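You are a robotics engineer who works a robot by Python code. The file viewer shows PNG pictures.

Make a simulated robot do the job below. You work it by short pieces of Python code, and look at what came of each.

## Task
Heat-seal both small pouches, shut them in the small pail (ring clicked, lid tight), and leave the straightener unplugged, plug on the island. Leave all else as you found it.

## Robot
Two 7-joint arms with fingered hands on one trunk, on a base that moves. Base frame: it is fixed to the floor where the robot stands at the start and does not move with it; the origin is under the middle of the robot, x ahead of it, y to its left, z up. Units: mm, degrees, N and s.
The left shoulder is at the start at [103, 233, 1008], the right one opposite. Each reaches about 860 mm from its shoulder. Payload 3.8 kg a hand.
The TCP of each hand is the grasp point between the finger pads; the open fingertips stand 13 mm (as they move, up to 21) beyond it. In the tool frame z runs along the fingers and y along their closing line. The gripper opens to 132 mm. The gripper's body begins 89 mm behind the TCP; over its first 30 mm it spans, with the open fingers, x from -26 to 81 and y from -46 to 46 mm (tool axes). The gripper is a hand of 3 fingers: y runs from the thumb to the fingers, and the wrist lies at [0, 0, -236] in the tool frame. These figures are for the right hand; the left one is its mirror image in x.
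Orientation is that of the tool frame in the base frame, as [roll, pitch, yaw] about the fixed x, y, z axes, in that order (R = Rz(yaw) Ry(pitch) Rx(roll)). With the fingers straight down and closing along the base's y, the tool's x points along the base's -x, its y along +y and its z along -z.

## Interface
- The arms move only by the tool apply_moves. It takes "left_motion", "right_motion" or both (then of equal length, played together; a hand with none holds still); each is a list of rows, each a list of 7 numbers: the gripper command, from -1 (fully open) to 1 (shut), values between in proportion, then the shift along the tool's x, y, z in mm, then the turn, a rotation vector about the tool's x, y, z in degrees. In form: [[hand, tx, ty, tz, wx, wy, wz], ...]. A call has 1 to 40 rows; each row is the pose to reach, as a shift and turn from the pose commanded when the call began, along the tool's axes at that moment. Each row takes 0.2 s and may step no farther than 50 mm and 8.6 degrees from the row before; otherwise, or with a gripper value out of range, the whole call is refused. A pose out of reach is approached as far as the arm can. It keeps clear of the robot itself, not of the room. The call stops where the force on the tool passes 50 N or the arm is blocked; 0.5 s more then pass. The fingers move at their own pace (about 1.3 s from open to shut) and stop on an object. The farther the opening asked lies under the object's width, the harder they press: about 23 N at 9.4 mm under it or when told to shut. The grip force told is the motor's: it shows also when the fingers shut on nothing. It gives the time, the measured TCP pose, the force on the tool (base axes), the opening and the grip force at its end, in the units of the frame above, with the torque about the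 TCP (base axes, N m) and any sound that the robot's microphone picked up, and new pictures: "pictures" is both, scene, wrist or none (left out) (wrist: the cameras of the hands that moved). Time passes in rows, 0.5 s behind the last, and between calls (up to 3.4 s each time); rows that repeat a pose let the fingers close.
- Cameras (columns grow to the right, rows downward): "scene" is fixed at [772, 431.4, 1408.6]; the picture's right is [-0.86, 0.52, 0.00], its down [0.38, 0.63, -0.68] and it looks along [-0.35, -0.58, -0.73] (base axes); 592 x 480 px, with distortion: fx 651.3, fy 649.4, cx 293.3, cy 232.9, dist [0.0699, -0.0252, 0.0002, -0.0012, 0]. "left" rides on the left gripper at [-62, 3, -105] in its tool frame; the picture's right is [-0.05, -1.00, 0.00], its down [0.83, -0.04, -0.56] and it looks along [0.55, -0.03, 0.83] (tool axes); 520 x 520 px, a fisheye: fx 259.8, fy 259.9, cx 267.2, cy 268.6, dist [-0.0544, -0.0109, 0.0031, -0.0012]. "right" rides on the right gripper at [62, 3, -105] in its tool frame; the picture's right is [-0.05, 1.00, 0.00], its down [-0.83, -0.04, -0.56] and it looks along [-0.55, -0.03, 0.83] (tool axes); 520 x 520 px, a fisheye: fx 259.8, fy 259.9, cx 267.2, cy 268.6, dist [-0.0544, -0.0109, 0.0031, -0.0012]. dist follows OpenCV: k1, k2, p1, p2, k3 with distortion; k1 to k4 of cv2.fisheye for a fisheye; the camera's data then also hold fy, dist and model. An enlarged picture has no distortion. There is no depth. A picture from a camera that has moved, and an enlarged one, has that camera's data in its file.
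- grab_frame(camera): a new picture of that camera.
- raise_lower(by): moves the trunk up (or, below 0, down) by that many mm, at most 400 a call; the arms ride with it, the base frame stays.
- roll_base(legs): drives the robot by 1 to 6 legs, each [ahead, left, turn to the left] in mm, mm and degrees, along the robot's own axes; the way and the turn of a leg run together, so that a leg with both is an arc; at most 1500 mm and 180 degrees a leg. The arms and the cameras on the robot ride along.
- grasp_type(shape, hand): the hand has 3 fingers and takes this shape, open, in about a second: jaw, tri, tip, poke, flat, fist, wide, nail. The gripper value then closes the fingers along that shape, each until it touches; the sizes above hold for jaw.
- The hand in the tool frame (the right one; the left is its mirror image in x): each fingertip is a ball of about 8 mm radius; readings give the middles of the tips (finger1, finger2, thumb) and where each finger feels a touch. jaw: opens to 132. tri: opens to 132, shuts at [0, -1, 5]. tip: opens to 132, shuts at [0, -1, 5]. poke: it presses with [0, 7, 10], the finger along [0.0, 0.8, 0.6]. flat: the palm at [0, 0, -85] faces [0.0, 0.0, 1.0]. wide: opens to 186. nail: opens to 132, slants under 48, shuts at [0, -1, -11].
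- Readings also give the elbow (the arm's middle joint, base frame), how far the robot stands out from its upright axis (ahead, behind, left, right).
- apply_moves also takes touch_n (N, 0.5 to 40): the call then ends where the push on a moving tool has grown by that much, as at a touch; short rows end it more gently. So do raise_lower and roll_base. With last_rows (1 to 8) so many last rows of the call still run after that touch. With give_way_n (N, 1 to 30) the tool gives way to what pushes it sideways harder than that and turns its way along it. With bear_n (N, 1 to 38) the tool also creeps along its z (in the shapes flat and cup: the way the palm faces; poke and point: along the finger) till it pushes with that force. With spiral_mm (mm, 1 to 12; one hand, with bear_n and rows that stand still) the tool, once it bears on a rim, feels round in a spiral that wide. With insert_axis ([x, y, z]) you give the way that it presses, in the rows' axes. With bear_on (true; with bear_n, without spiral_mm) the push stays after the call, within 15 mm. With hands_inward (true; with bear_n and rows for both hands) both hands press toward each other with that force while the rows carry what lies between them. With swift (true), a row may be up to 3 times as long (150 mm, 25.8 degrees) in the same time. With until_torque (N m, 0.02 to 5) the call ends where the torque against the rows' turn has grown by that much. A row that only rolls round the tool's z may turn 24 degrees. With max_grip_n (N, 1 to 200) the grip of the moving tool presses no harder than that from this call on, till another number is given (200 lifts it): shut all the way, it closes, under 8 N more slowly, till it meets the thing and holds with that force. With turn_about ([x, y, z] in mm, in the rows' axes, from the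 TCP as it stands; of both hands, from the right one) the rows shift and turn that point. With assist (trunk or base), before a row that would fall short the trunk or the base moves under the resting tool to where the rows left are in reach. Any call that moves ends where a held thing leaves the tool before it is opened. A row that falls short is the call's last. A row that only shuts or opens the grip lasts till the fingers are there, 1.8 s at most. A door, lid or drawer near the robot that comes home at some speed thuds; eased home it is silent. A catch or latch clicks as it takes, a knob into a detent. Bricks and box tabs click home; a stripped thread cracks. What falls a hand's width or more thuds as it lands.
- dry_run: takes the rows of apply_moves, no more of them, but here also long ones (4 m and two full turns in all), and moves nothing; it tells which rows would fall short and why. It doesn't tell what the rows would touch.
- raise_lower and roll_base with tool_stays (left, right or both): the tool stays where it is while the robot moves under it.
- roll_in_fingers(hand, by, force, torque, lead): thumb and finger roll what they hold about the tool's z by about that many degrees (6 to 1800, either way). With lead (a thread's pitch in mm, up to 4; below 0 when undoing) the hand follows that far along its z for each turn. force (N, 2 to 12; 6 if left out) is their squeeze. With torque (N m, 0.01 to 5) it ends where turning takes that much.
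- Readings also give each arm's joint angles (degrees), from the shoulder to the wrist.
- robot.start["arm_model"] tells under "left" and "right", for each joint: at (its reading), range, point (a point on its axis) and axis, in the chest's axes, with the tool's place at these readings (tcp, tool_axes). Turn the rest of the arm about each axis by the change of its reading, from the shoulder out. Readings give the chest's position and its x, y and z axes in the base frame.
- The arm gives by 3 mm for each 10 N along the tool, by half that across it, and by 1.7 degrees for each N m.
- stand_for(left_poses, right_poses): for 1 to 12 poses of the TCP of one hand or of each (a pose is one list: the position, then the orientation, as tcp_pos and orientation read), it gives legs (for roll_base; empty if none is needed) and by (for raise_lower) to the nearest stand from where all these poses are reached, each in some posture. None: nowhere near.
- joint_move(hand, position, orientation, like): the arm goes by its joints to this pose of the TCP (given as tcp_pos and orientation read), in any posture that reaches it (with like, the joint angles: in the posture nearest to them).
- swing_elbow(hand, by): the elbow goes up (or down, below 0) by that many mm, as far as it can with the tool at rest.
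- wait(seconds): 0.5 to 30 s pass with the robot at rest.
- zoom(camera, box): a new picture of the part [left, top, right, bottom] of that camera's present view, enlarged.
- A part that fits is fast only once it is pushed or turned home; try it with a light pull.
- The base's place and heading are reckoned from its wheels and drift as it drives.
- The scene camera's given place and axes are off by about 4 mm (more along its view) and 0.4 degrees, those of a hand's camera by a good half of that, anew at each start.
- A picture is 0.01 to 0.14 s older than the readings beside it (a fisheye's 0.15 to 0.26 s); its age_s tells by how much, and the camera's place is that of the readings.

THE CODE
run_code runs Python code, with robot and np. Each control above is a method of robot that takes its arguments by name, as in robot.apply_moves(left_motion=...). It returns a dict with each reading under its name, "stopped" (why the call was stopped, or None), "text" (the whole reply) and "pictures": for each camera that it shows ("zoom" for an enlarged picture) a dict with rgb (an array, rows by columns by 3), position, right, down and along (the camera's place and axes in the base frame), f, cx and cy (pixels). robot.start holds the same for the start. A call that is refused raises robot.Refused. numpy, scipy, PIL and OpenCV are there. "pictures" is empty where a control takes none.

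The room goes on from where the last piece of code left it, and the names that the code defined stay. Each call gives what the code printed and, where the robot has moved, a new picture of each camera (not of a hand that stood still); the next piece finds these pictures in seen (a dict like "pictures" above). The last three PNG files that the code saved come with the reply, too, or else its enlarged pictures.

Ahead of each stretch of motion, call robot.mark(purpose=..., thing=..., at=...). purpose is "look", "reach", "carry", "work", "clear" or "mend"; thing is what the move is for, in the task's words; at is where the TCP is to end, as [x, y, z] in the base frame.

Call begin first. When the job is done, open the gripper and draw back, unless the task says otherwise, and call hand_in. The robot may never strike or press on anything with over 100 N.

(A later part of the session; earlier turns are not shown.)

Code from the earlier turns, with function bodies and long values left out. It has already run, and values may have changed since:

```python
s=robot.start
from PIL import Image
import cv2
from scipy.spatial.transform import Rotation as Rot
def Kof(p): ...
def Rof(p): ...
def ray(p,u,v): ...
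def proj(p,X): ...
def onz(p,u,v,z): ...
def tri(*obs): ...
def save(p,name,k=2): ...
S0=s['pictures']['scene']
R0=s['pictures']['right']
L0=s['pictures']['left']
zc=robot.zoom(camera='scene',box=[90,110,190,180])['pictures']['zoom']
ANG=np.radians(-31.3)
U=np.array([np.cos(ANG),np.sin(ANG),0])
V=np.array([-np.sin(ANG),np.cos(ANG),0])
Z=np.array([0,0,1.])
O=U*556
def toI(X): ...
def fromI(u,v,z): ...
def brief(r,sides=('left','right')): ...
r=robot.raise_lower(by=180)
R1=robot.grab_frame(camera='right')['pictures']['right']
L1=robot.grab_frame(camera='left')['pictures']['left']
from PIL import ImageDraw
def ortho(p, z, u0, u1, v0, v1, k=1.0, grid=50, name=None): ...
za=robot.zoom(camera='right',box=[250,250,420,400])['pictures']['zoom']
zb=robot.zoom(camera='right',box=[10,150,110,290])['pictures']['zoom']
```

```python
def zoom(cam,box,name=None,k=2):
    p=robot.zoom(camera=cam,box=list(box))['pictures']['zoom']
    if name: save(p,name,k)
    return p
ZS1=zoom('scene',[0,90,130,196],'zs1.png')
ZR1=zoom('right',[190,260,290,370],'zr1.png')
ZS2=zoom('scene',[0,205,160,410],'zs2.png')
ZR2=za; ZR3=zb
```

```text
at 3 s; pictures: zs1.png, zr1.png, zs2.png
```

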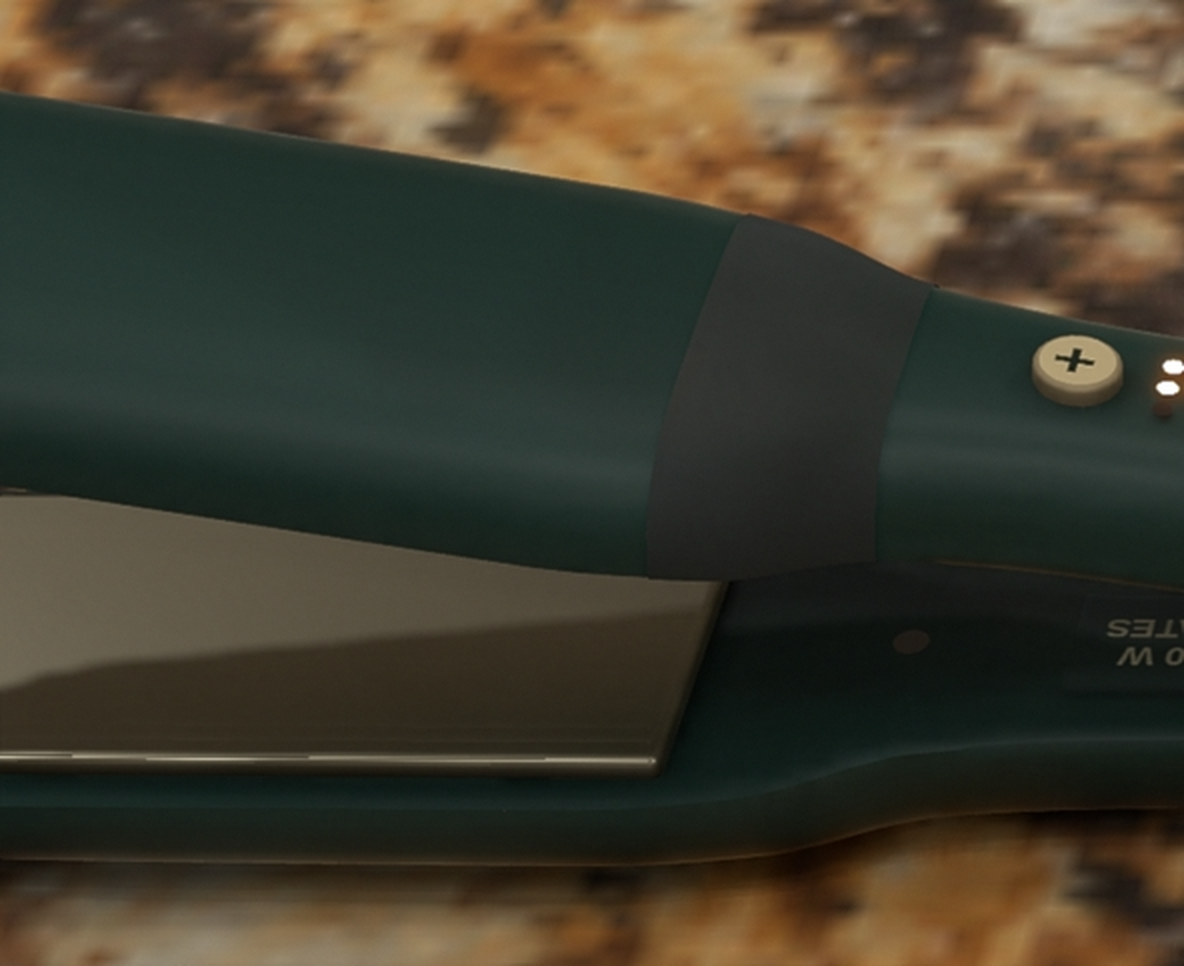

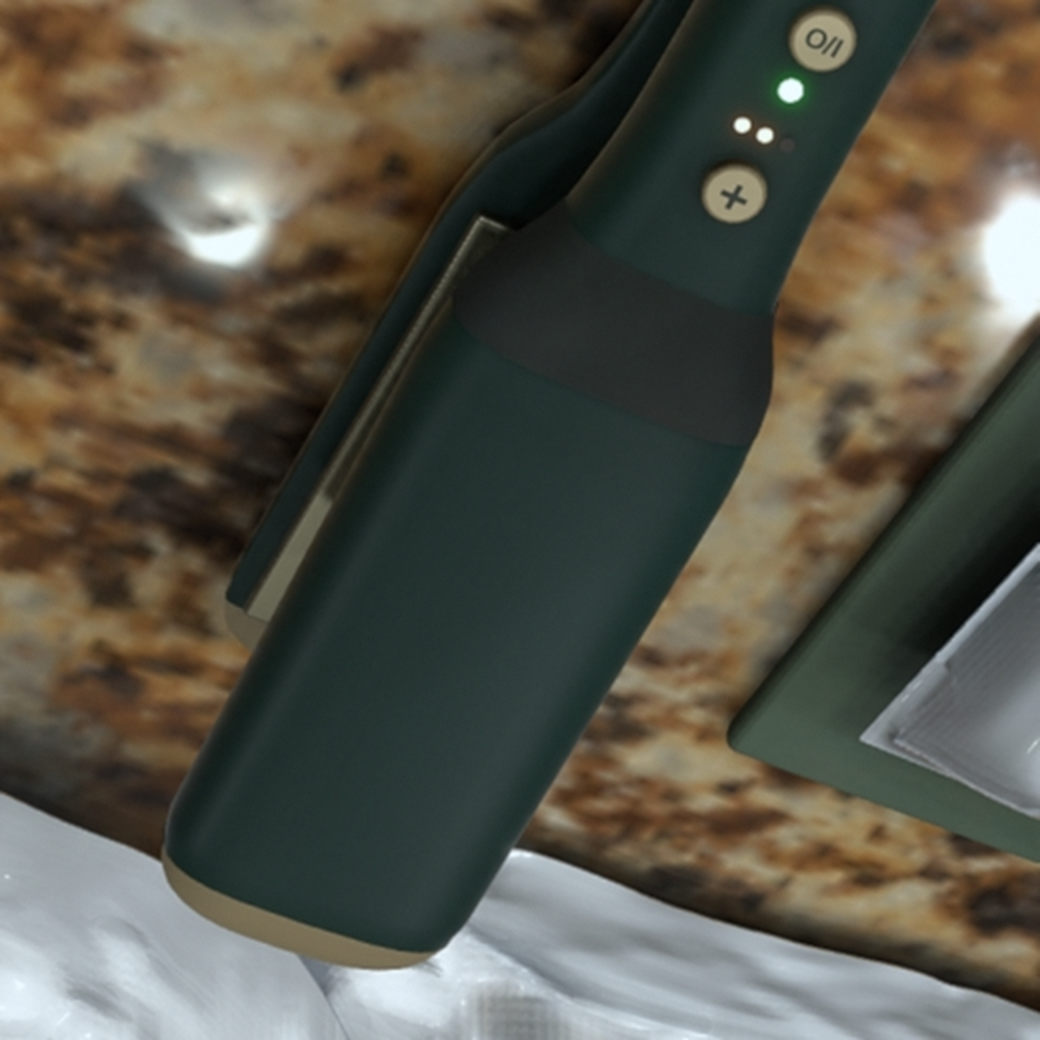

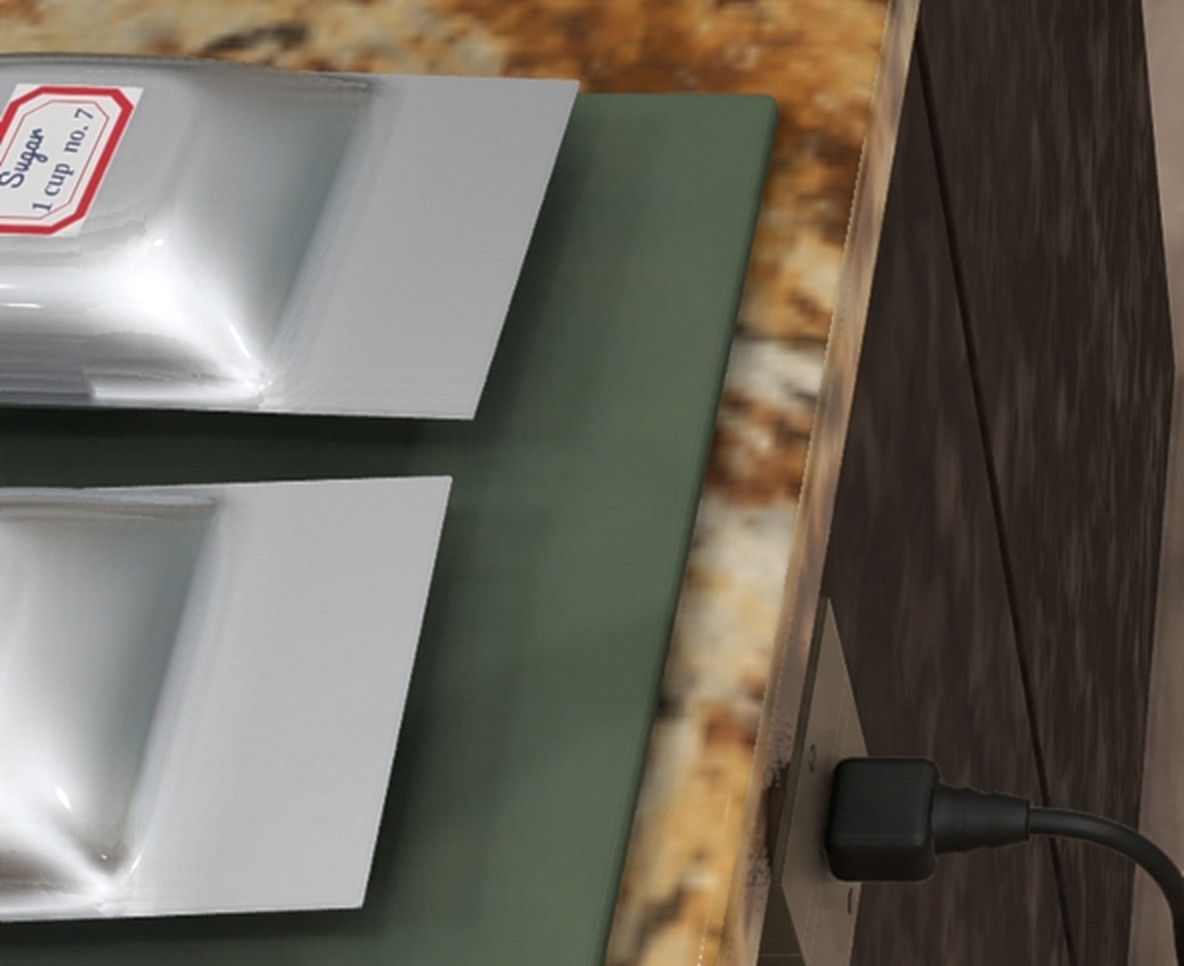

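```python
def T(name,*obs):
    X,e=tri(*[(p,u/2,v/2) for p,u,v in obs]);print(name,toI(X),e);return X
def P(name,p,u,v,z):
    X=onz(p,u/2,v/2,z);print(name,toI(X));return X
T('A lip r',(ZS2,579,80),(ZR2,352,277))
T('A lip l',(ZS2,474,419),(ZR2,553,380))
T('B lip r',(ZS2,452,476),(ZR2,584,394))
T('B lip l',(ZS2,362,907),(ZR2,774,470))
T('mat',(ZS2,779,96),(ZR2,358,138))
T('label A near r',(ZS2,143,87),(ZR2,284,489))
T('label A near l',(ZS2,80,237),(ZR2,368,528))
T('+',(ZS1,1075,360),(ZR1,733,197))
T('+',(ZS1,1075,360),(ZR1,733,197),(R0,513,795))
T('green',(zc,282*2,177*2),(ZR1,790,90))
T('O/I',(zc,338*2,178*2),(ZR1,823,41))
T('outlet top r',(ZS2,830,597),(ZR2,474,20))
for z in (930,935):
    P('A bottom r',ZR2,133,518,z);P('A bottom l',ZR2,318,594,z);P('B bottom r',ZR2,369,616,z)
    P('A shoulder r',ZR2,283,362,z);P('A shoulder l',ZR2,478,440,z)
for z in (925,930,935):
    print(z)
    P('plate near l',ZS1,655,764,z);P('plate l far',ZS1,0,757,z);P('plate near edge',ZS1,725,582,z)
    P('plate near r',ZR1,480,216,z);P('plate far r',ZR1,245,610,z)
```

```text
A lip r [ 61.1 317.5 938.6] [0.6, 0.6]
A lip l [ 64.4 407.8 939. ] [0.1, 0.1]
B lip r [ 64.9 422.  939.5] [0.5, 0.5]
B lip l [ 60.6 511.7 939.4] [0.1, 0.1]
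mat [ 25.  299.4 914.8] [0.7, 0.7]
label A near r [140.9 340.  959.6] [0.4, 0.4]
label A near l [142.8 379.  959.1] [0.6, 0.6]
+ [ 67.2 211.1 970.7] [0.5, 0.5]
+ [ 67.7 210.1 968.7] [1.3, 1.6, 1.8]
green [ 48.6 211.2 964.8] [0.6, 0.6]
O/I [ 38.4 211.3 964.7] [0.8, 0.8]
outlet top r [ 10.  363.5 811.7] [10.3, 10.3]
A bottom r [210.7 318.1 930. ]
A bottom l [215.  411.3 930. ]
B bottom r [216.9 439.2 930. ]
A shoulder r [110.2 324.  930. ]
A shoulder l [108.1 411.9 930. ]
A bottom r [205.5 315.1 935. ]
A bottom l [209.8 406.8 935. ]
B bottom r [211.6 434.3 935. ]
A shoulder r [106.5 320.8 935. ]
A shoulder l [104.6 407.3 935. ]
925
plate near l [123.8 231.1 925. ]
plate l far [203.6 230.2 925. ]
plate near edge [122.9 197.1 925. ]
plate near r [123.8 187.  925. ]
plate far r [243.2 186.2 925. ]
930
plate near l [121.3 236.7 930. ]
plate l far [200.3 235.8 930. ]
plate near edge [120.4 203.  930. ]
plate near r [120.  185.9 930. ]
plate far r [237.6 185.1 930. ]
935
plate near l [118.7 242.3 935. ]
plate l far [196.9 241.3 935. ]
plate near edge [117.9 209.  935. ]
plate near r [116.2 184.9 935. ]
plate far r [232.  184.1 935. ]
at 3 s; pictures: none, as the robot has not moved
```

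```python
# island height by photo-consistency between right views (R0,R1) and scene
def ncc(a,b):
    a=np.asarray(a.convert('L'),float);b=np.asarray(b.convert('L'),float);a-=a.mean();b-=b.mean();return (a*b).sum()/np.sqrt((a*a).sum()*(b*b).sum())
for pa,pb,nm in [(S0,R1,'S-R1'),(S0,R0,'S-R0'),(R0,R1,'R0-R1')]:
    best=[]
    for z in np.arange(902,922,1.):
        best.append((round(ncc(ortho(pa,z,15,110,70,150,1,0),ortho(pb,z,15,110,70,150,1,0)),3),z))
    print(nm,sorted(best)[-3:])
# pail rim: fit a horizontal circle radius for assumed heights; base from the scene picture
def circ(Pts):
    Pts=np.array(Pts)[:,:2];A=np.c_[2*Pts,np.ones(len(Pts))];b=(Pts**2).sum(1);c=np.linalg.lstsq(A,b,rcond=None)[0]
    r=np.sqrt(c[2]+c[0]**2+c[1]**2);return c[:2],round(r,1),round(np.std(np.linalg.norm(Pts-c[:2],axis=1)),2)
rim=[(20,656),(100,672),(200,713),(300,778),(380,855),(430,925),(440,965),(420,1001),(370,1014),(300,1005),(200,968),(100,912),(0,830)]
for z in (1040,1050,1060,1070,1080,1090):
    print(z,circ([toI(onz(ZR3,u/2,v/2,z)) for u,v in rim]))
base=[(440,673),(500,700),(560,750),(595,805),(605,850),(595,885)]
print('base R',circ([toI(onz(ZR3,u/2,v/2,912)) for u,v in base]))
ZS3=zoom('scene',[50,0,210,60],'zs3.png')
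```

```text
S-R1 [(np.float64(0.444), np.float64(908.0)), (np.float64(0.452), np.float64(910.0)), (np.float64(0.456), np.float64(909.0))]
S-R0 [(np.float64(0.187), np.float64(909.0)), (np.float64(0.198), np.float64(907.0)), (np.float64(0.199), np.float64(908.0))]
R0-R1 [(np.float64(0.692), np.float64(904.0)), (np.float64(0.703), np.float64(903.0)), (np.float64(0.711), np.float64(902.0))]
1040 (array([ 130.3, -170.5]), np.float64(89.1), np.float64(1.4))
1050 (array([ 118.4, -157. ]), np.float64(85.0), np.float64(1.33))
1060 (array([ 106.5, -143.5]), np.float64(80.8), np.float64(1.27))
1070 (array([  94.6, -130. ]), np.float64(76.6), np.float64(1.2))
1080 (array([  82.7, -116.5]), np.float64(72.5), np.float64(1.14))
1090 (array([  70.9, -103. ]), np.float64(68.3), np.float64(1.07))
base R (array([ 119.4, -158.6]), np.float64(82.9), np.float64(0.31))
at 3 s; pictures: zs3.png
```

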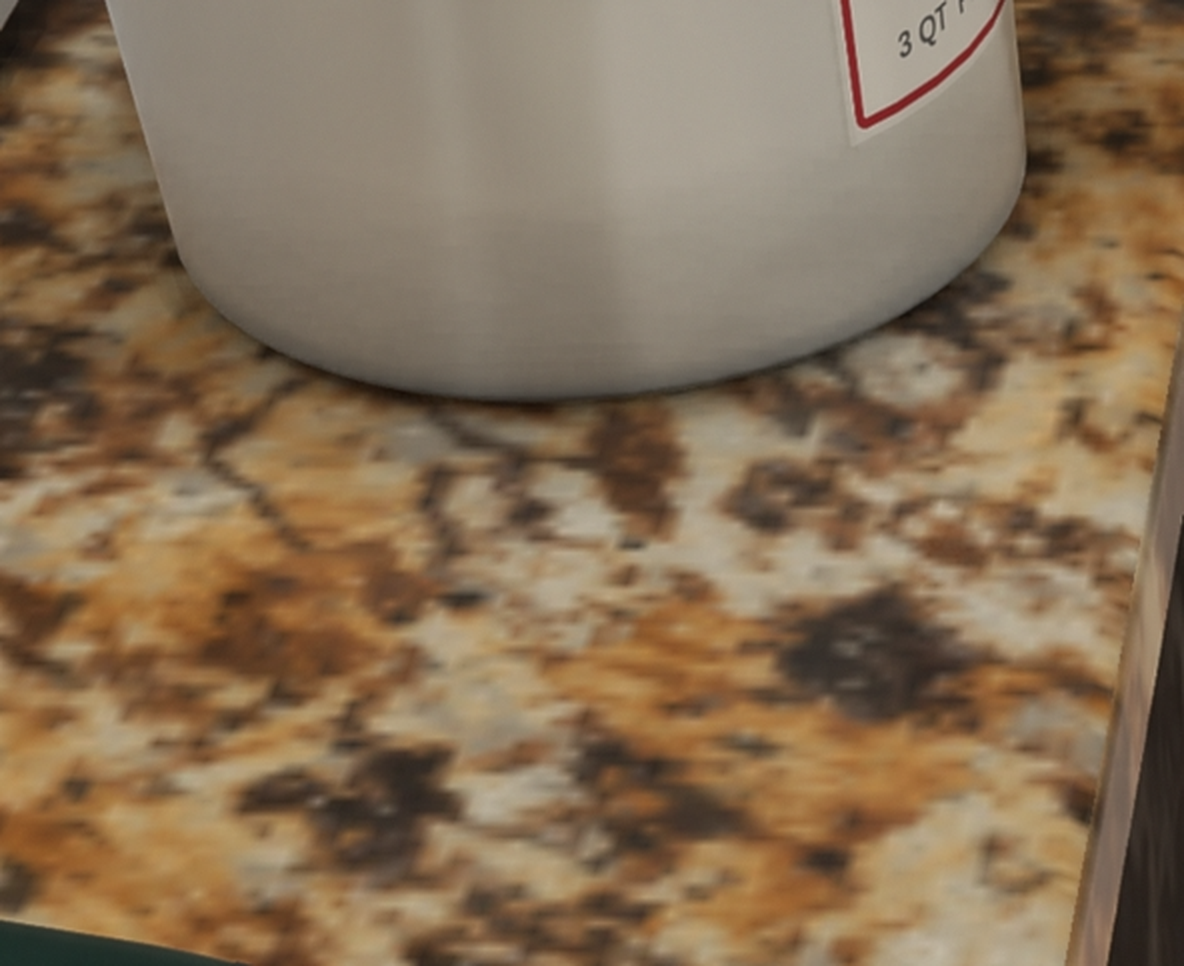

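```python
from scipy.optimize import least_squares
AM=s['arm_model']
def fk(h,q,chest):
    m=AM[h];R=np.eye(3);t=np.zeros(3);pts=[]
    for i in range(7):
        a=np.array(m['axis'][i]);a=a/np.linalg.norm(a);p=np.array(m['point'][i])
        pts.append(R@p+t)
        Ri=Rot.from_rotvec(a*np.radians(q[i]-m['at'][i])).as_matrix()
        t=R@(p-Ri@p)+t;R=R@Ri
    tcp=R@np.array(m['tcp'])+t;Rt=R@np.array(m['tool_axes']).T
    cp,cR=chest
    return cR@tcp+cp,cR@Rt,[cR@p+cp for p in pts]
def chest_of(r): return np.array(r['chest position']),np.array(r['chest axes']).T
def ori2R(o): return Rot.from_euler('xyz',o,degrees=True).as_matrix()
def R2ori(R): return Rot.from_matrix(R).as_euler('xyz',degrees=True)
for h in ('left','right'):
    p,Rr,pts=fk(h,r[h+'_joint angles'],chest_of(r));print(h,p,r[h+'_tcp_pos'],R2ori(Rr),pts[1],pts[3])
RI=np.stack([U,V,Z],1)
def toolR(z,x):
    z=RI@np.array(z,float);z/=np.linalg.norm(z);x=RI@np.array(x,float);x-=z*(x@z);x/=np.linalg.norm(x)
    return np.stack([x,np.cross(z,x),z],1)
def ik(h,p,R,chest,q0,w=0.02):
    rg=np.array(AM[h]['range']);q0=np.clip(q0,rg[:,0]+.1,rg[:,1]-.1)
    def f(q):
        a,b,_=fk(h,q,chest)
        return np.r_[a-p,Rot.from_matrix(R.T@b).as_rotvec()*200,w*(q-q0)]
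    o=least_squares(f,q0,bounds=(rg[:,0],rg[:,1]));return o.x,np.linalg.norm(o.fun[:3]),np.degrees(np.linalg.norm(o.fun[3:6])/200)
def chest_at(ub,vb,dh=0,ch=None):
    cp,cR=ch if ch is not None else chest_of(r)
    Rz=Rot.from_euler('z',ANG+np.radians(dh)).as_matrix()
    return fromI(ub,vb,0)+Rz@cp,Rz@cR
t10=np.tan(np.radians(10))
poses={'A':('right',fromI(144,361,940),toolR([t10,0,-1],[-1,0,0])),
'B':('right',fromI(144,471,940),toolR([t10,0,-1],[-1,0,0])),
'ins':('right',fromI(179,134,936),toolR([0,-t10,-1],[0,1,0])),
'abovepail':('right',fromI(119,-165,1110),toolR([0,0.2,-1],[0,1,0])),
'abovepail2':('right',fromI(125,-160,1110),toolR([-.15,0.15,-1],[-1,1,0])),
'pail':('right',fromI(119,-165,950),toolR([0,0.2,-1],[0,1,0])),
'press':('left',fromI(130,211,960),toolR([0.8,-0.4,-1],[-1,0,0])),
'press2':('left',fromI(130,211,960),toolR([0.5,-0.6,-1],[0,-1,0])),
'ring':('left',fromI(140,780,940),toolR([0,0,-1],[-1,0,0]))}
for ub,vb in [(-320,330),(-300,300)]:
    ch=chest_at(ub,vb);print(ub,vb)
    for k,(h,p,Rr) in poses.items():
        q,e1,e2=ik(h,p,Rr,ch,np.array(r[h+'_joint angles']));print(k,q,round(e1,1),round(e2,1),'elbow',toI(fk(h,q,ch)[2][3]))
print('cord',toI(tri((L1,311,112),(R1,293.5,146.5))[0]),tri((L1,311,112),(R1,293.5,146.5))[1])
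```

```text
left [ 515.   228.4 1166.4] [516.3, 228.8, 1166.3] [-179.7   -0.2  180. ] [  29.8  235.1 1198.4] [ 298.3  395.5 1282.1]
right [ 492.5 -126.5 1150.1] [493.0, -125.7, 1150.4] [-179.7   -0.  -179.9] [  29.8 -236.4 1197.8] [ 330.  -341.3 1258.5]
-320 330
A [ 86.1  25.  -64.7  91.   70.7 -95.   -9.8] 0.0 0.0 elbow [  28.7   72.8 1143.4]
B [ 94.4   6.9 -67.8  68.5  71.6 -91.2 -11.2] 0.0 0.0 elbow [  18.4  184.4 1160.8]
ins [  75.2   46.2  -55.4   90.6   73.4 -106.3   55.2] 0.0 0.0 elbow [  -8.5  -55.2 1133. ]
abovepail [  78.8   91.4  -53.8   73.7  109.1 -104.2    6.6] 0.0 0.0 elbow [-168.4 -200.  1259.8]
abovepail2 [  83.    82.9  -54.3   65.2  102.3 -115.   -38.5] 0.0 0.0 elbow [-125.3 -179.9 1251.8]
pail [ 62.2  90.5 -60.1  80.7 109.6 -81.1   3.8] 0.0 0.0 elbow [-177.7 -210.5 1219. ]
press [  77.1   20.   -65.3  110.  -146.7   88.2   14.2] 0.0 0.0 elbow [  14.6  575.  1084.9]
press2 [  59.3   13.2  -41.9  107.5 -142.9   89.5   67.7] 0.0 0.0 elbow [-32.2 571.6 995.4]
ring [ 69.4  85.2 -65.2  89.7 -84.3  82.  -69.4] 0.0 0.0 elbow [-146.6  856.2 1215. ]
-300 300
A [ 87.4  20.7 -65.5  90.5  70.4 -95.7  -5.8] 0.0 0.0 elbow [  49.3   68.3 1143.5]
B [ 96.2   2.2 -68.2  65.7  71.8 -91.1  -8.9] 0.0 0.0 elbow [  29.5  181.3 1163.3]
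ins [  75.3   43.5  -55.4   94.3   73.6 -108.1   61.2] 0.0 0.0 elbow [  16.4  -72.4 1126.8]
abovepail [  79.8   95.9  -56.7   84.4  113.5 -100.4   12.8] 0.0 0.0 elbow [-170.4 -235.7 1270.2]
abovepail2 [  79.2   86.4  -50.6   76.6  106.6 -113.5  -30.1] 0.0 0.0 elbow [-124.2 -220.6 1250.8]
pail [ 64.1  94.6 -64.3  90.9 111.  -76.7   9.6] 0.0 0.0 elbow [-173.5 -244.  1234.7]
press [  73.8   23.8  -64.3  118.2 -147.5   91.6   15. ] 0.0 0.0 elbow [  29.   571.3 1074.5]
press2 [  54.9   15.7  -39.9  115.3 -143.    93.3   67.5] 0.0 0.0 elbow [-25.8 562.8 979.2]
ring [ 68.5  90.1 -67.4  90.7 -82.   79.4 -73.5] 0.0 0.0 elbow [-149.5  835.3 1227.1]
cord [ -28.9  318.4 -177.4] [21.4, 21.4]
at 3 s; pictures: none, as the robot has not moved
```

```python
def leg_to(r,ub,vb,head=np.degrees(ANG)):
    x,y,hd=r['robot x, y, heading'];d=fromI(ub,vb,0)[:2]-np.array([x,y]);th=np.radians(head-hd);a=np.radians(hd)+th/2
    k=1 if abs(th)<1e-4 else (th/2)/np.sin(th/2)
    return [float(k*(d[0]*np.cos(a)+d[1]*np.sin(a))),float(k*(-d[0]*np.sin(a)+d[1]*np.cos(a))),float(head-hd)]
lg=leg_to(r,-320,330);print(lg)
robot.mark(purpose='reach',thing='small pouch',at=[float(x) for x in fromI(173,204,1150)])
r=robot.roll_base(legs=[lg]);brief(r);print(toI(r['robot x, y, heading'][:2]+[0]))
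R2=robot.grab_frame(camera='right')['pictures']['right'];L2=robot.grab_frame(camera='left')['pictures']['left']
save(R2,'r.png');save(L2,'l.png')
```

```text
[318.9873972325989, 254.62606773833838, -31.3]
t 6.2 stopped None
left I [ 196.6  555.7 1169.2] pos [931.8, 83.8, 1169.2] ori [-179.8, 0.1, 148.5] F [0.7, 0.7, 0.5] T [-0.01, -0.02, 0.0] w 131.8 gf 0.1 
   q [101.7, 57.5, -58.0, 75.5, -81.3, 112.9, -46.2] elbow [ -20.7  722.7 1283.6]
right I [ 173.3  201.5 1151.3] pos [727.8, -206.7, 1151.3] ori [-179.7, 0.2, 148.4] F [1.0, -0.6, 0.1] T [0.0, -0.02, 0.03] w 132.0 gf 0.1 
   q [99.6, 45.2, -51.3, 80.5, 95.1, -115.2, -30.8] elbow [  10.7  -11.1 1259.9]
base [374.4, 154.9, -31.7] chest [362.1, 164.6, 1180.4] trunk [-478.0, 4.0]
[-316.6  326.9    0. ]
at 6 s; pictures: scene, right, left, r.png, l.png
```

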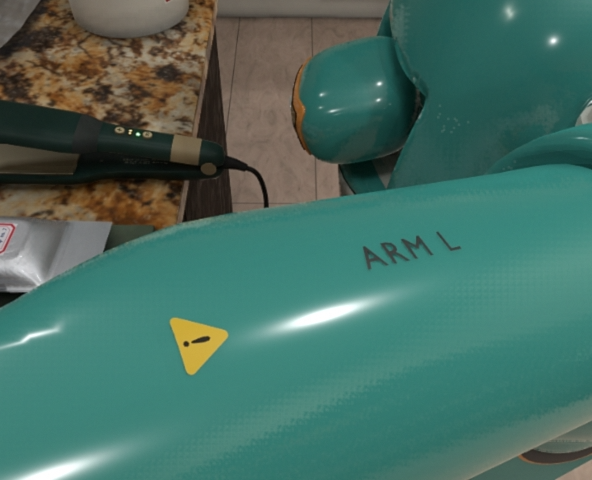

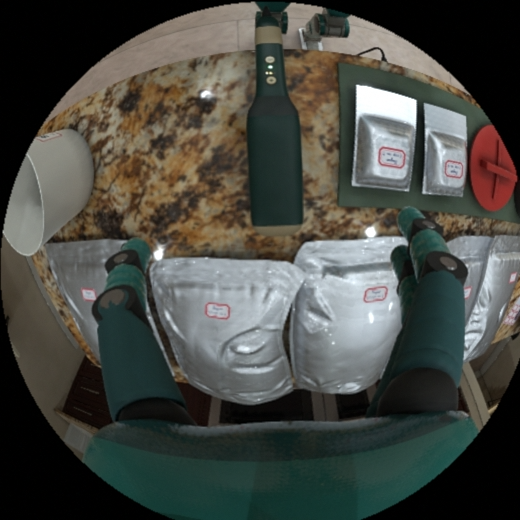

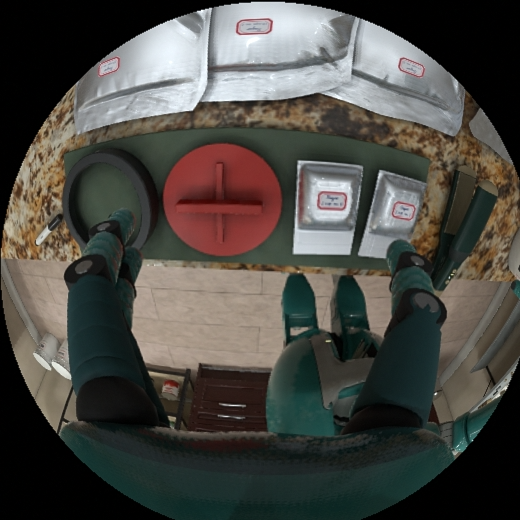

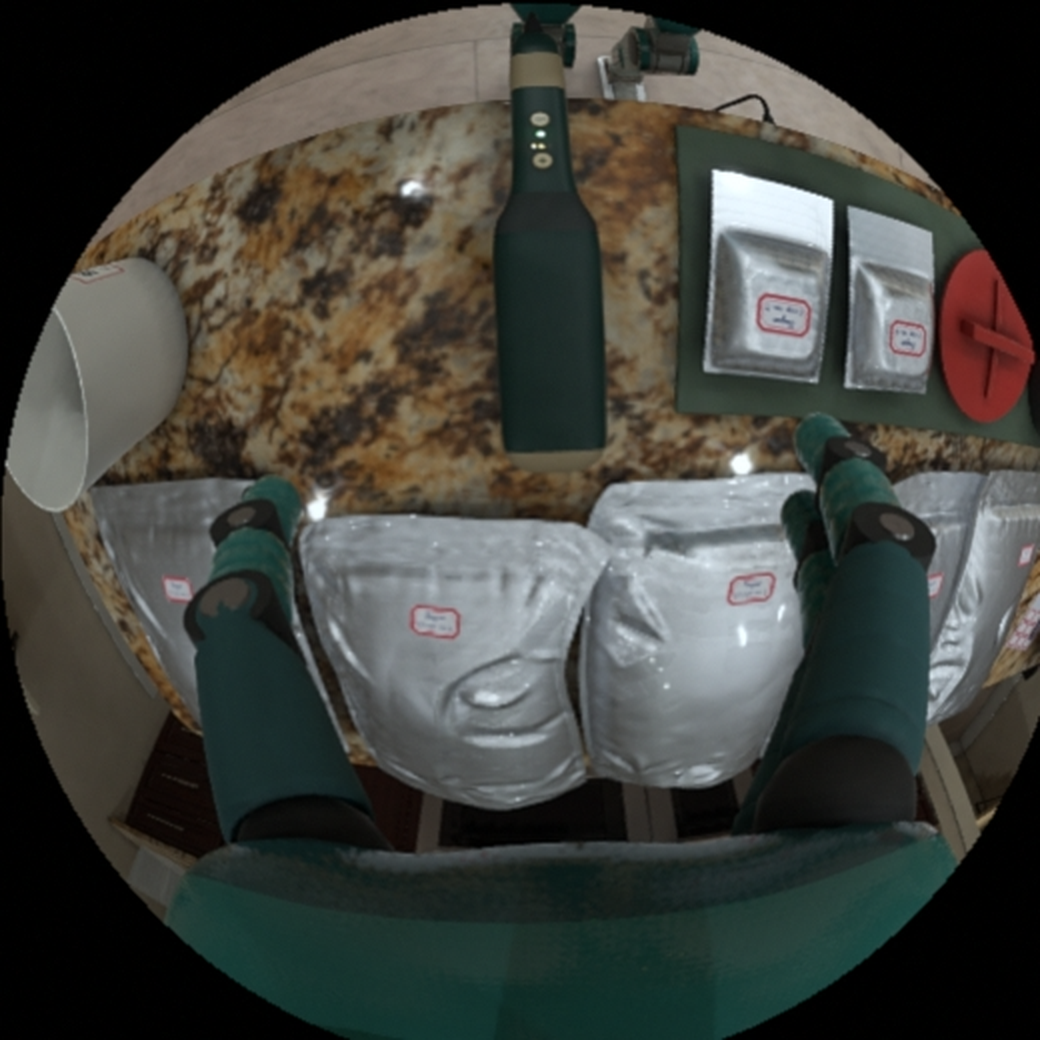

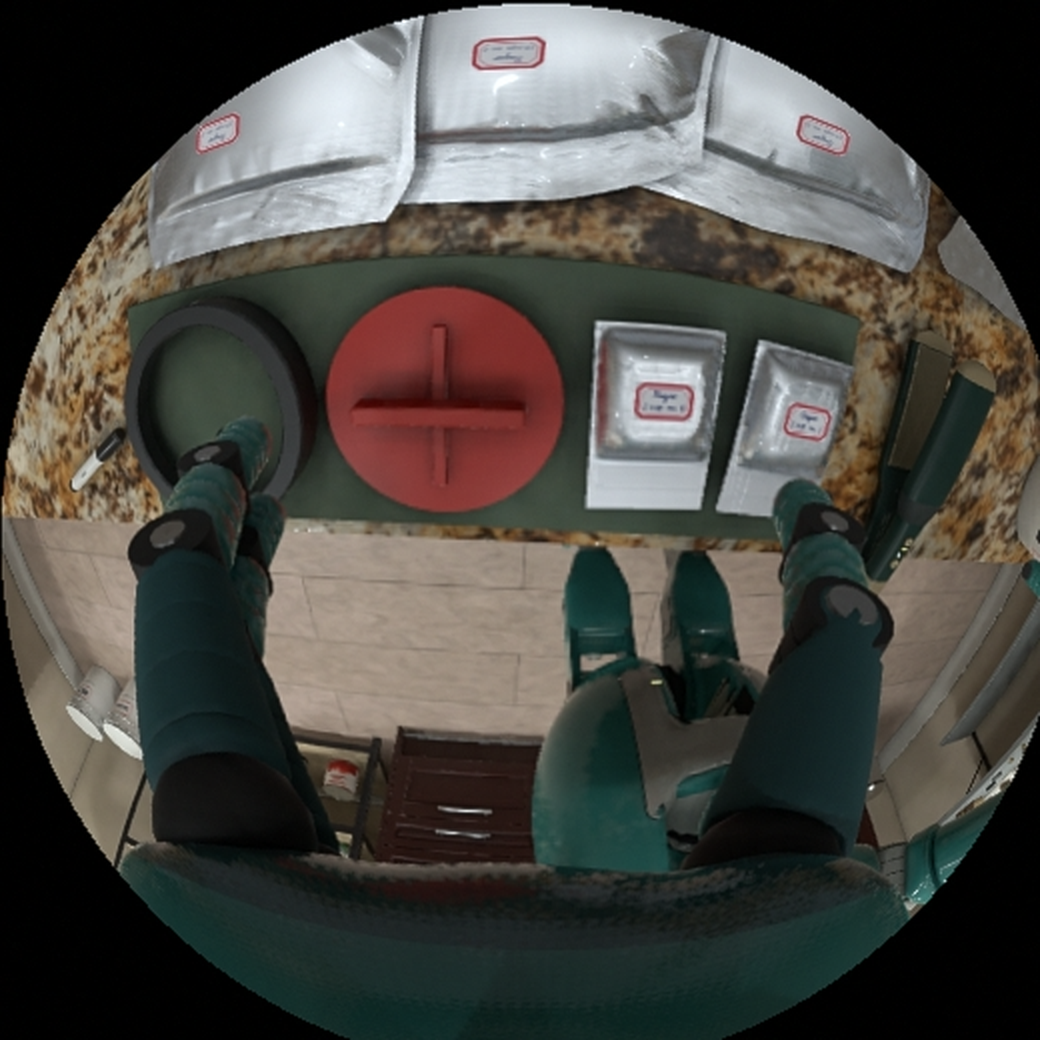

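```python
ZL1=zoom('left',[280,130,500,300],'a.png')
ZR4=zoom('right',[330,60,490,220],'b.png')
ZL2=zoom('left',[425,160,510,280],'c.png')
```

```text
at 6 s; pictures: a.png, b.png, c.png
```

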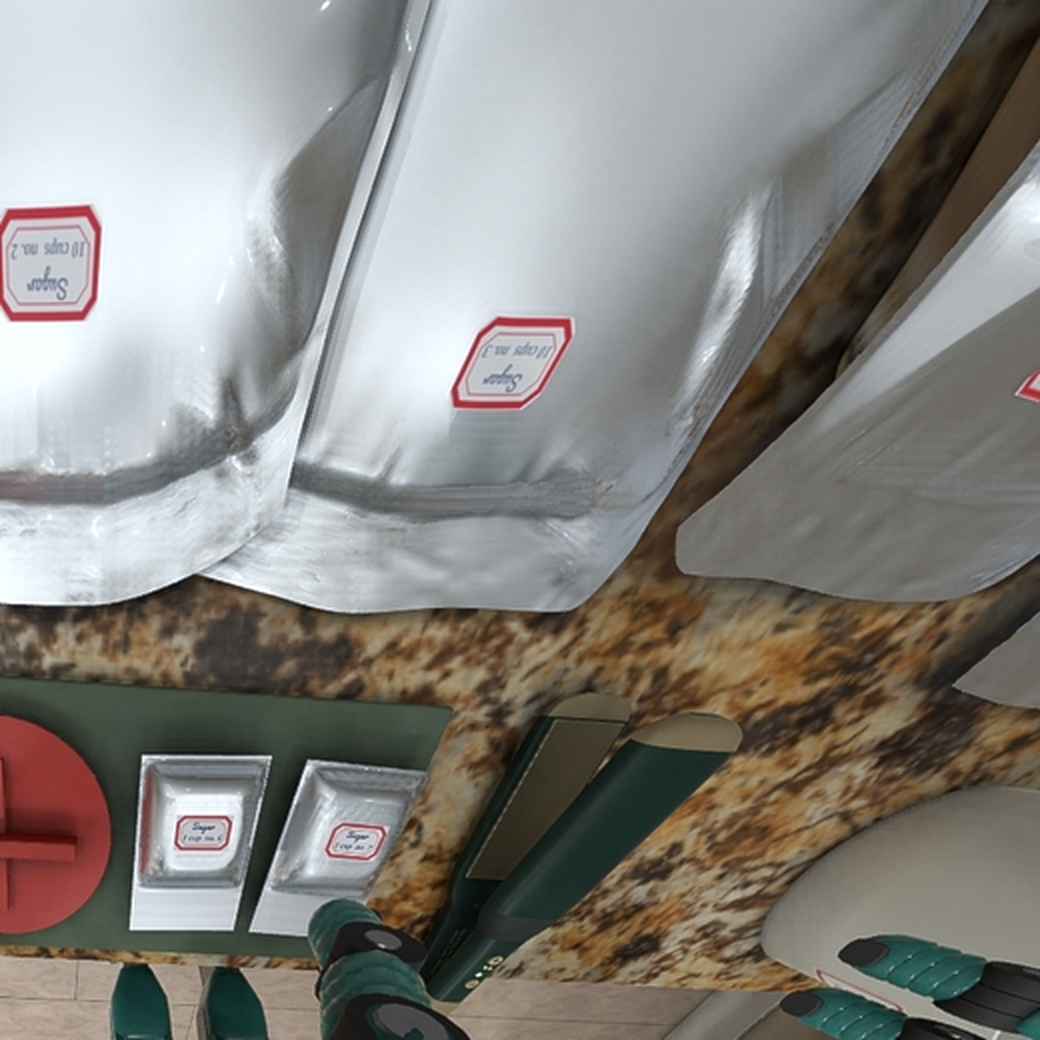

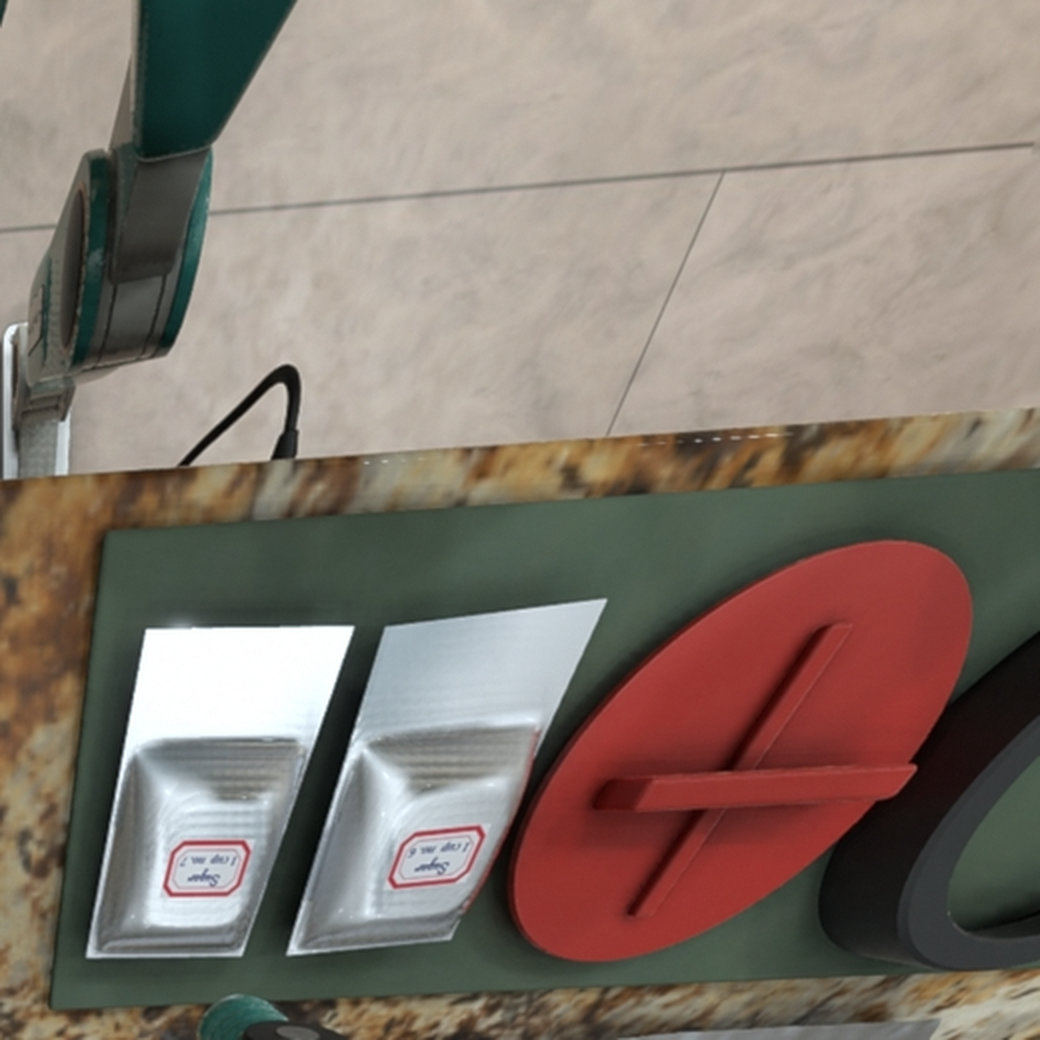

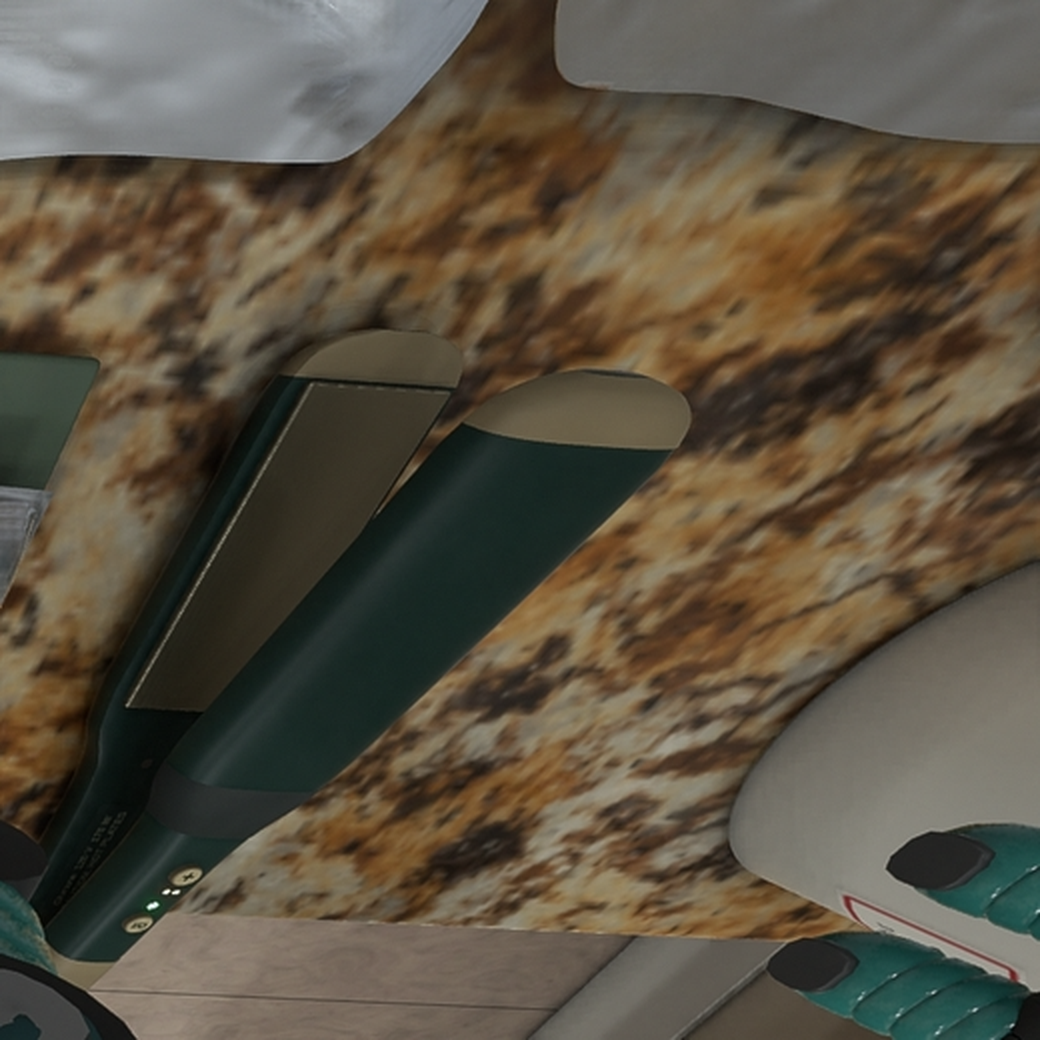

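```python
ZL3=zoom('left',[150,130,300,270],'a.png')
ZL4=zoom('left',[50,135,175,265],'b.png')
ZR5=zoom('right',[440,110,520,230],'c.png')
ZR6=zoom('right',[180,40,370,245])
ZR7=zoom('right',[5,120,100,260])
```

```text
at 6 s; pictures: a.png, b.png, c.png
```

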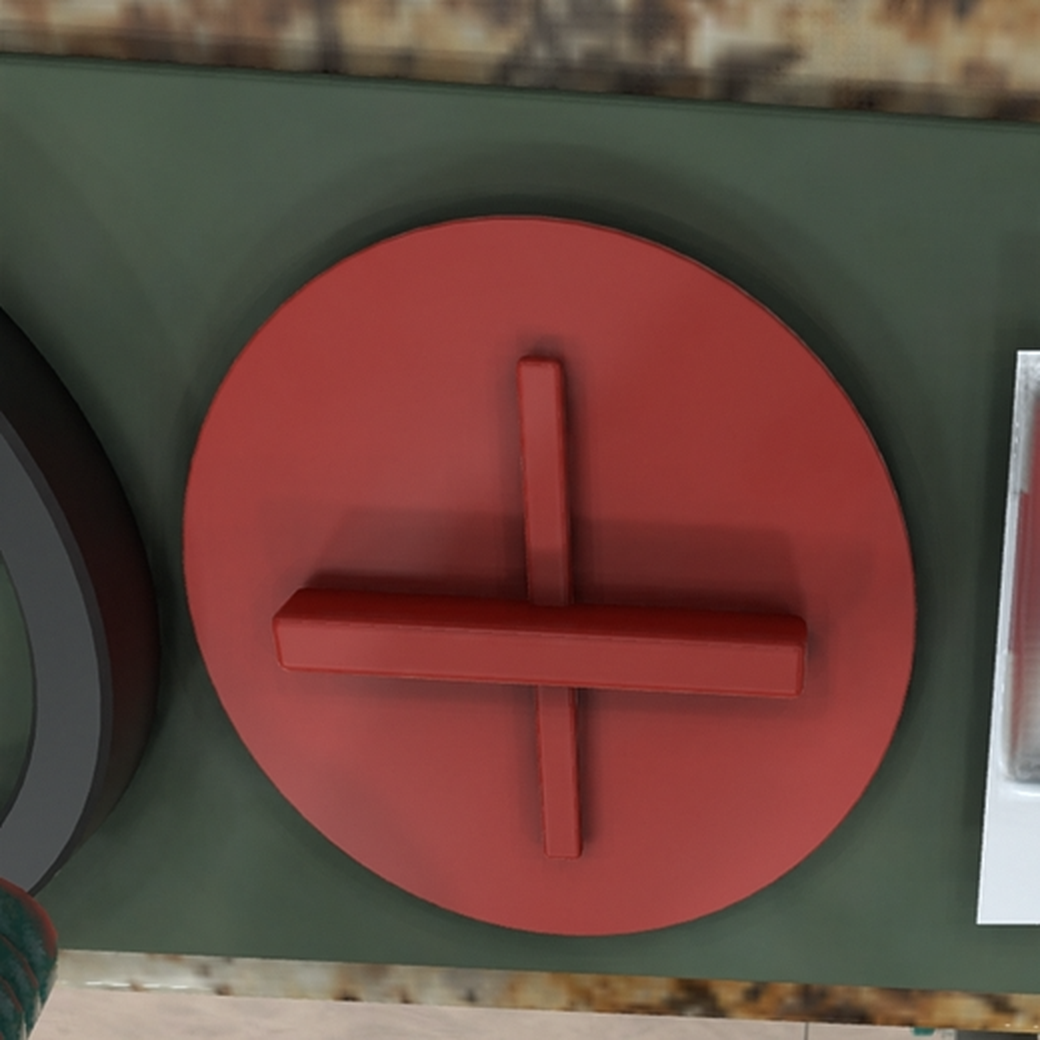

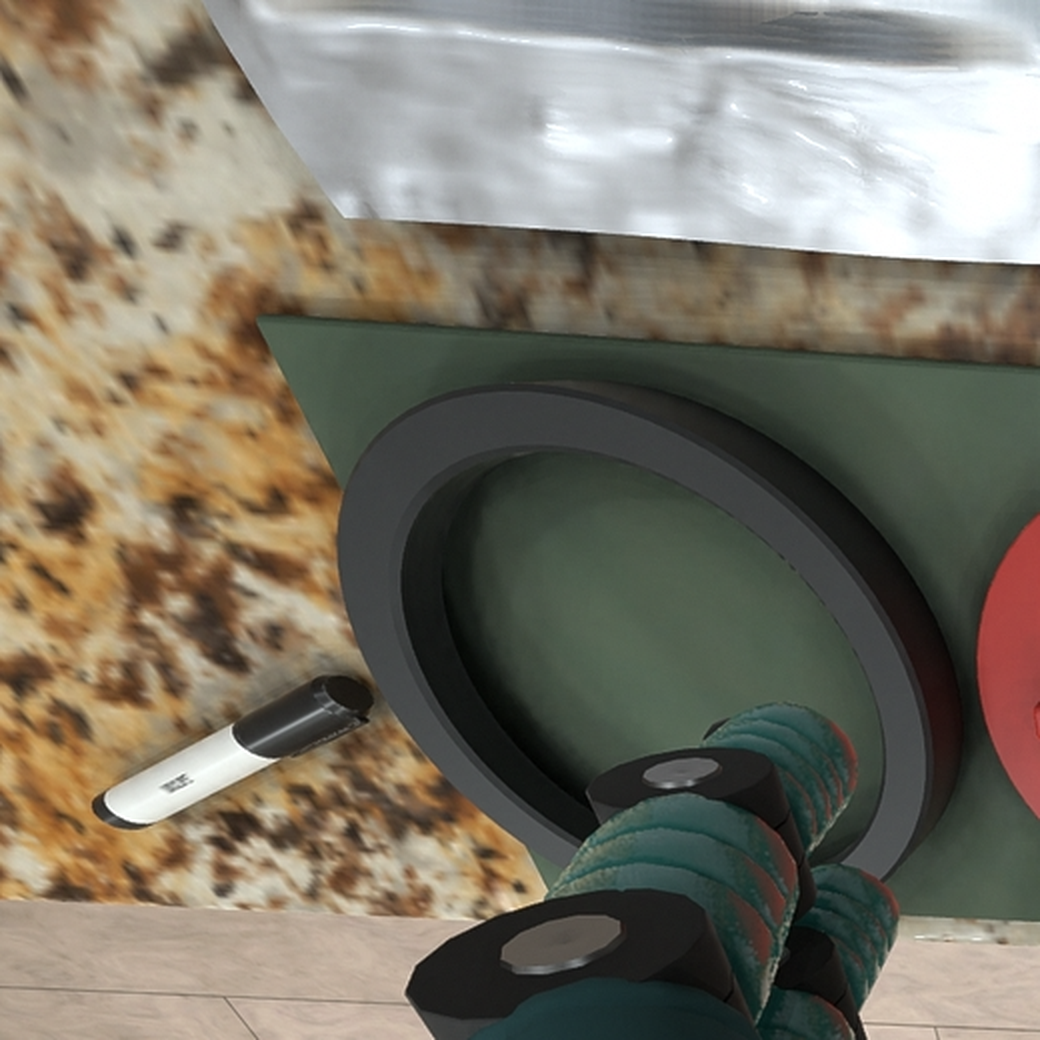

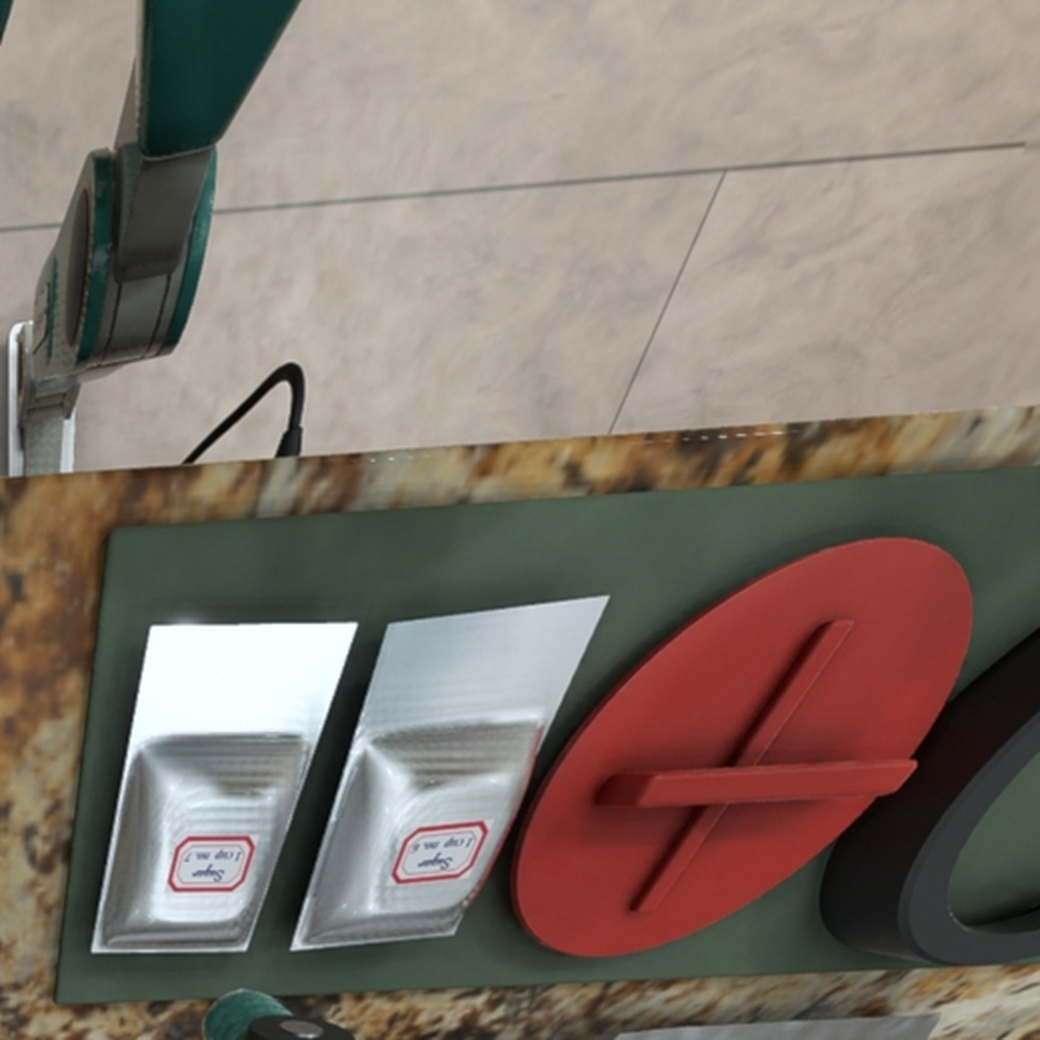

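```python
ZL5=zoom('left',[295,160,415,260],'a.png');save(ZR6,'b.png');save(ZR7,'c.png')
T('A lip r',(ZR4,146,629),(ZL1,322,938))
T('A lip l',(ZR4,354,625),(ZL1,250,934))
T('A bot r',(ZR4,86,958),(ZL1,427,772))
T('A bot l',(ZR4,242,957),(ZL1,307,760))
T('B lip r',(ZR4,385,626),(ZL1,235,931))
T('B lip l',(ZR4,607,598),(ZL1,130,930))
T('B bot r',(ZR4,287,955),(ZL1,271,756))
T('B bot l',(ZR4,451,940),(ZL1,141,756))
T('mat far r',(ZR4,49,1009),(ZL1,453,707))
T('bar top l near',(ZR4,917,765),(ZL3,281,669))
T('bar top r near',(ZR4,647,775),(ZL3,801,697))
T('rib near',(ZR4,842,622),(ZL3,562,857))
T('rib far',(ZR4,643,916),(ZL3,540,360))
```

```text
A lip r [ 54.5 323.5 915.5] [3.3, 3.3]
A lip l [ 65.1 403.5 937.9] [0.3, 0.3]
A bot r [202.4 309.2 934.1] [0.7, 0.7]
A bot l [206.3 399.  936.1] [0.9, 0.9]
B lip r [ 66.6 417.1 937.2] [0.8, 0.8]
B lip l [ 62.5 508.6 935.5] [0.7, 0.7]
B bot r [207.2 425.  935.5] [1.4, 1.4]
B bot l [203.3 515.8 935.4] [0.9, 0.9]
mat far r [241.4 296.2 912.8] [1.7, 1.7]
bar top l near [130.5 678.4 948.1] [0.8, 0.8]
bar top r near [128.  558.5 945.8] [1.2, 1.2]
rib near [ 75.7 619.2 932. ] [0.9, 0.9]
rib far [196.6 617.3 933.8] [1.4, 1.4]
at 6 s; pictures: a.png, b.png, c.png
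```

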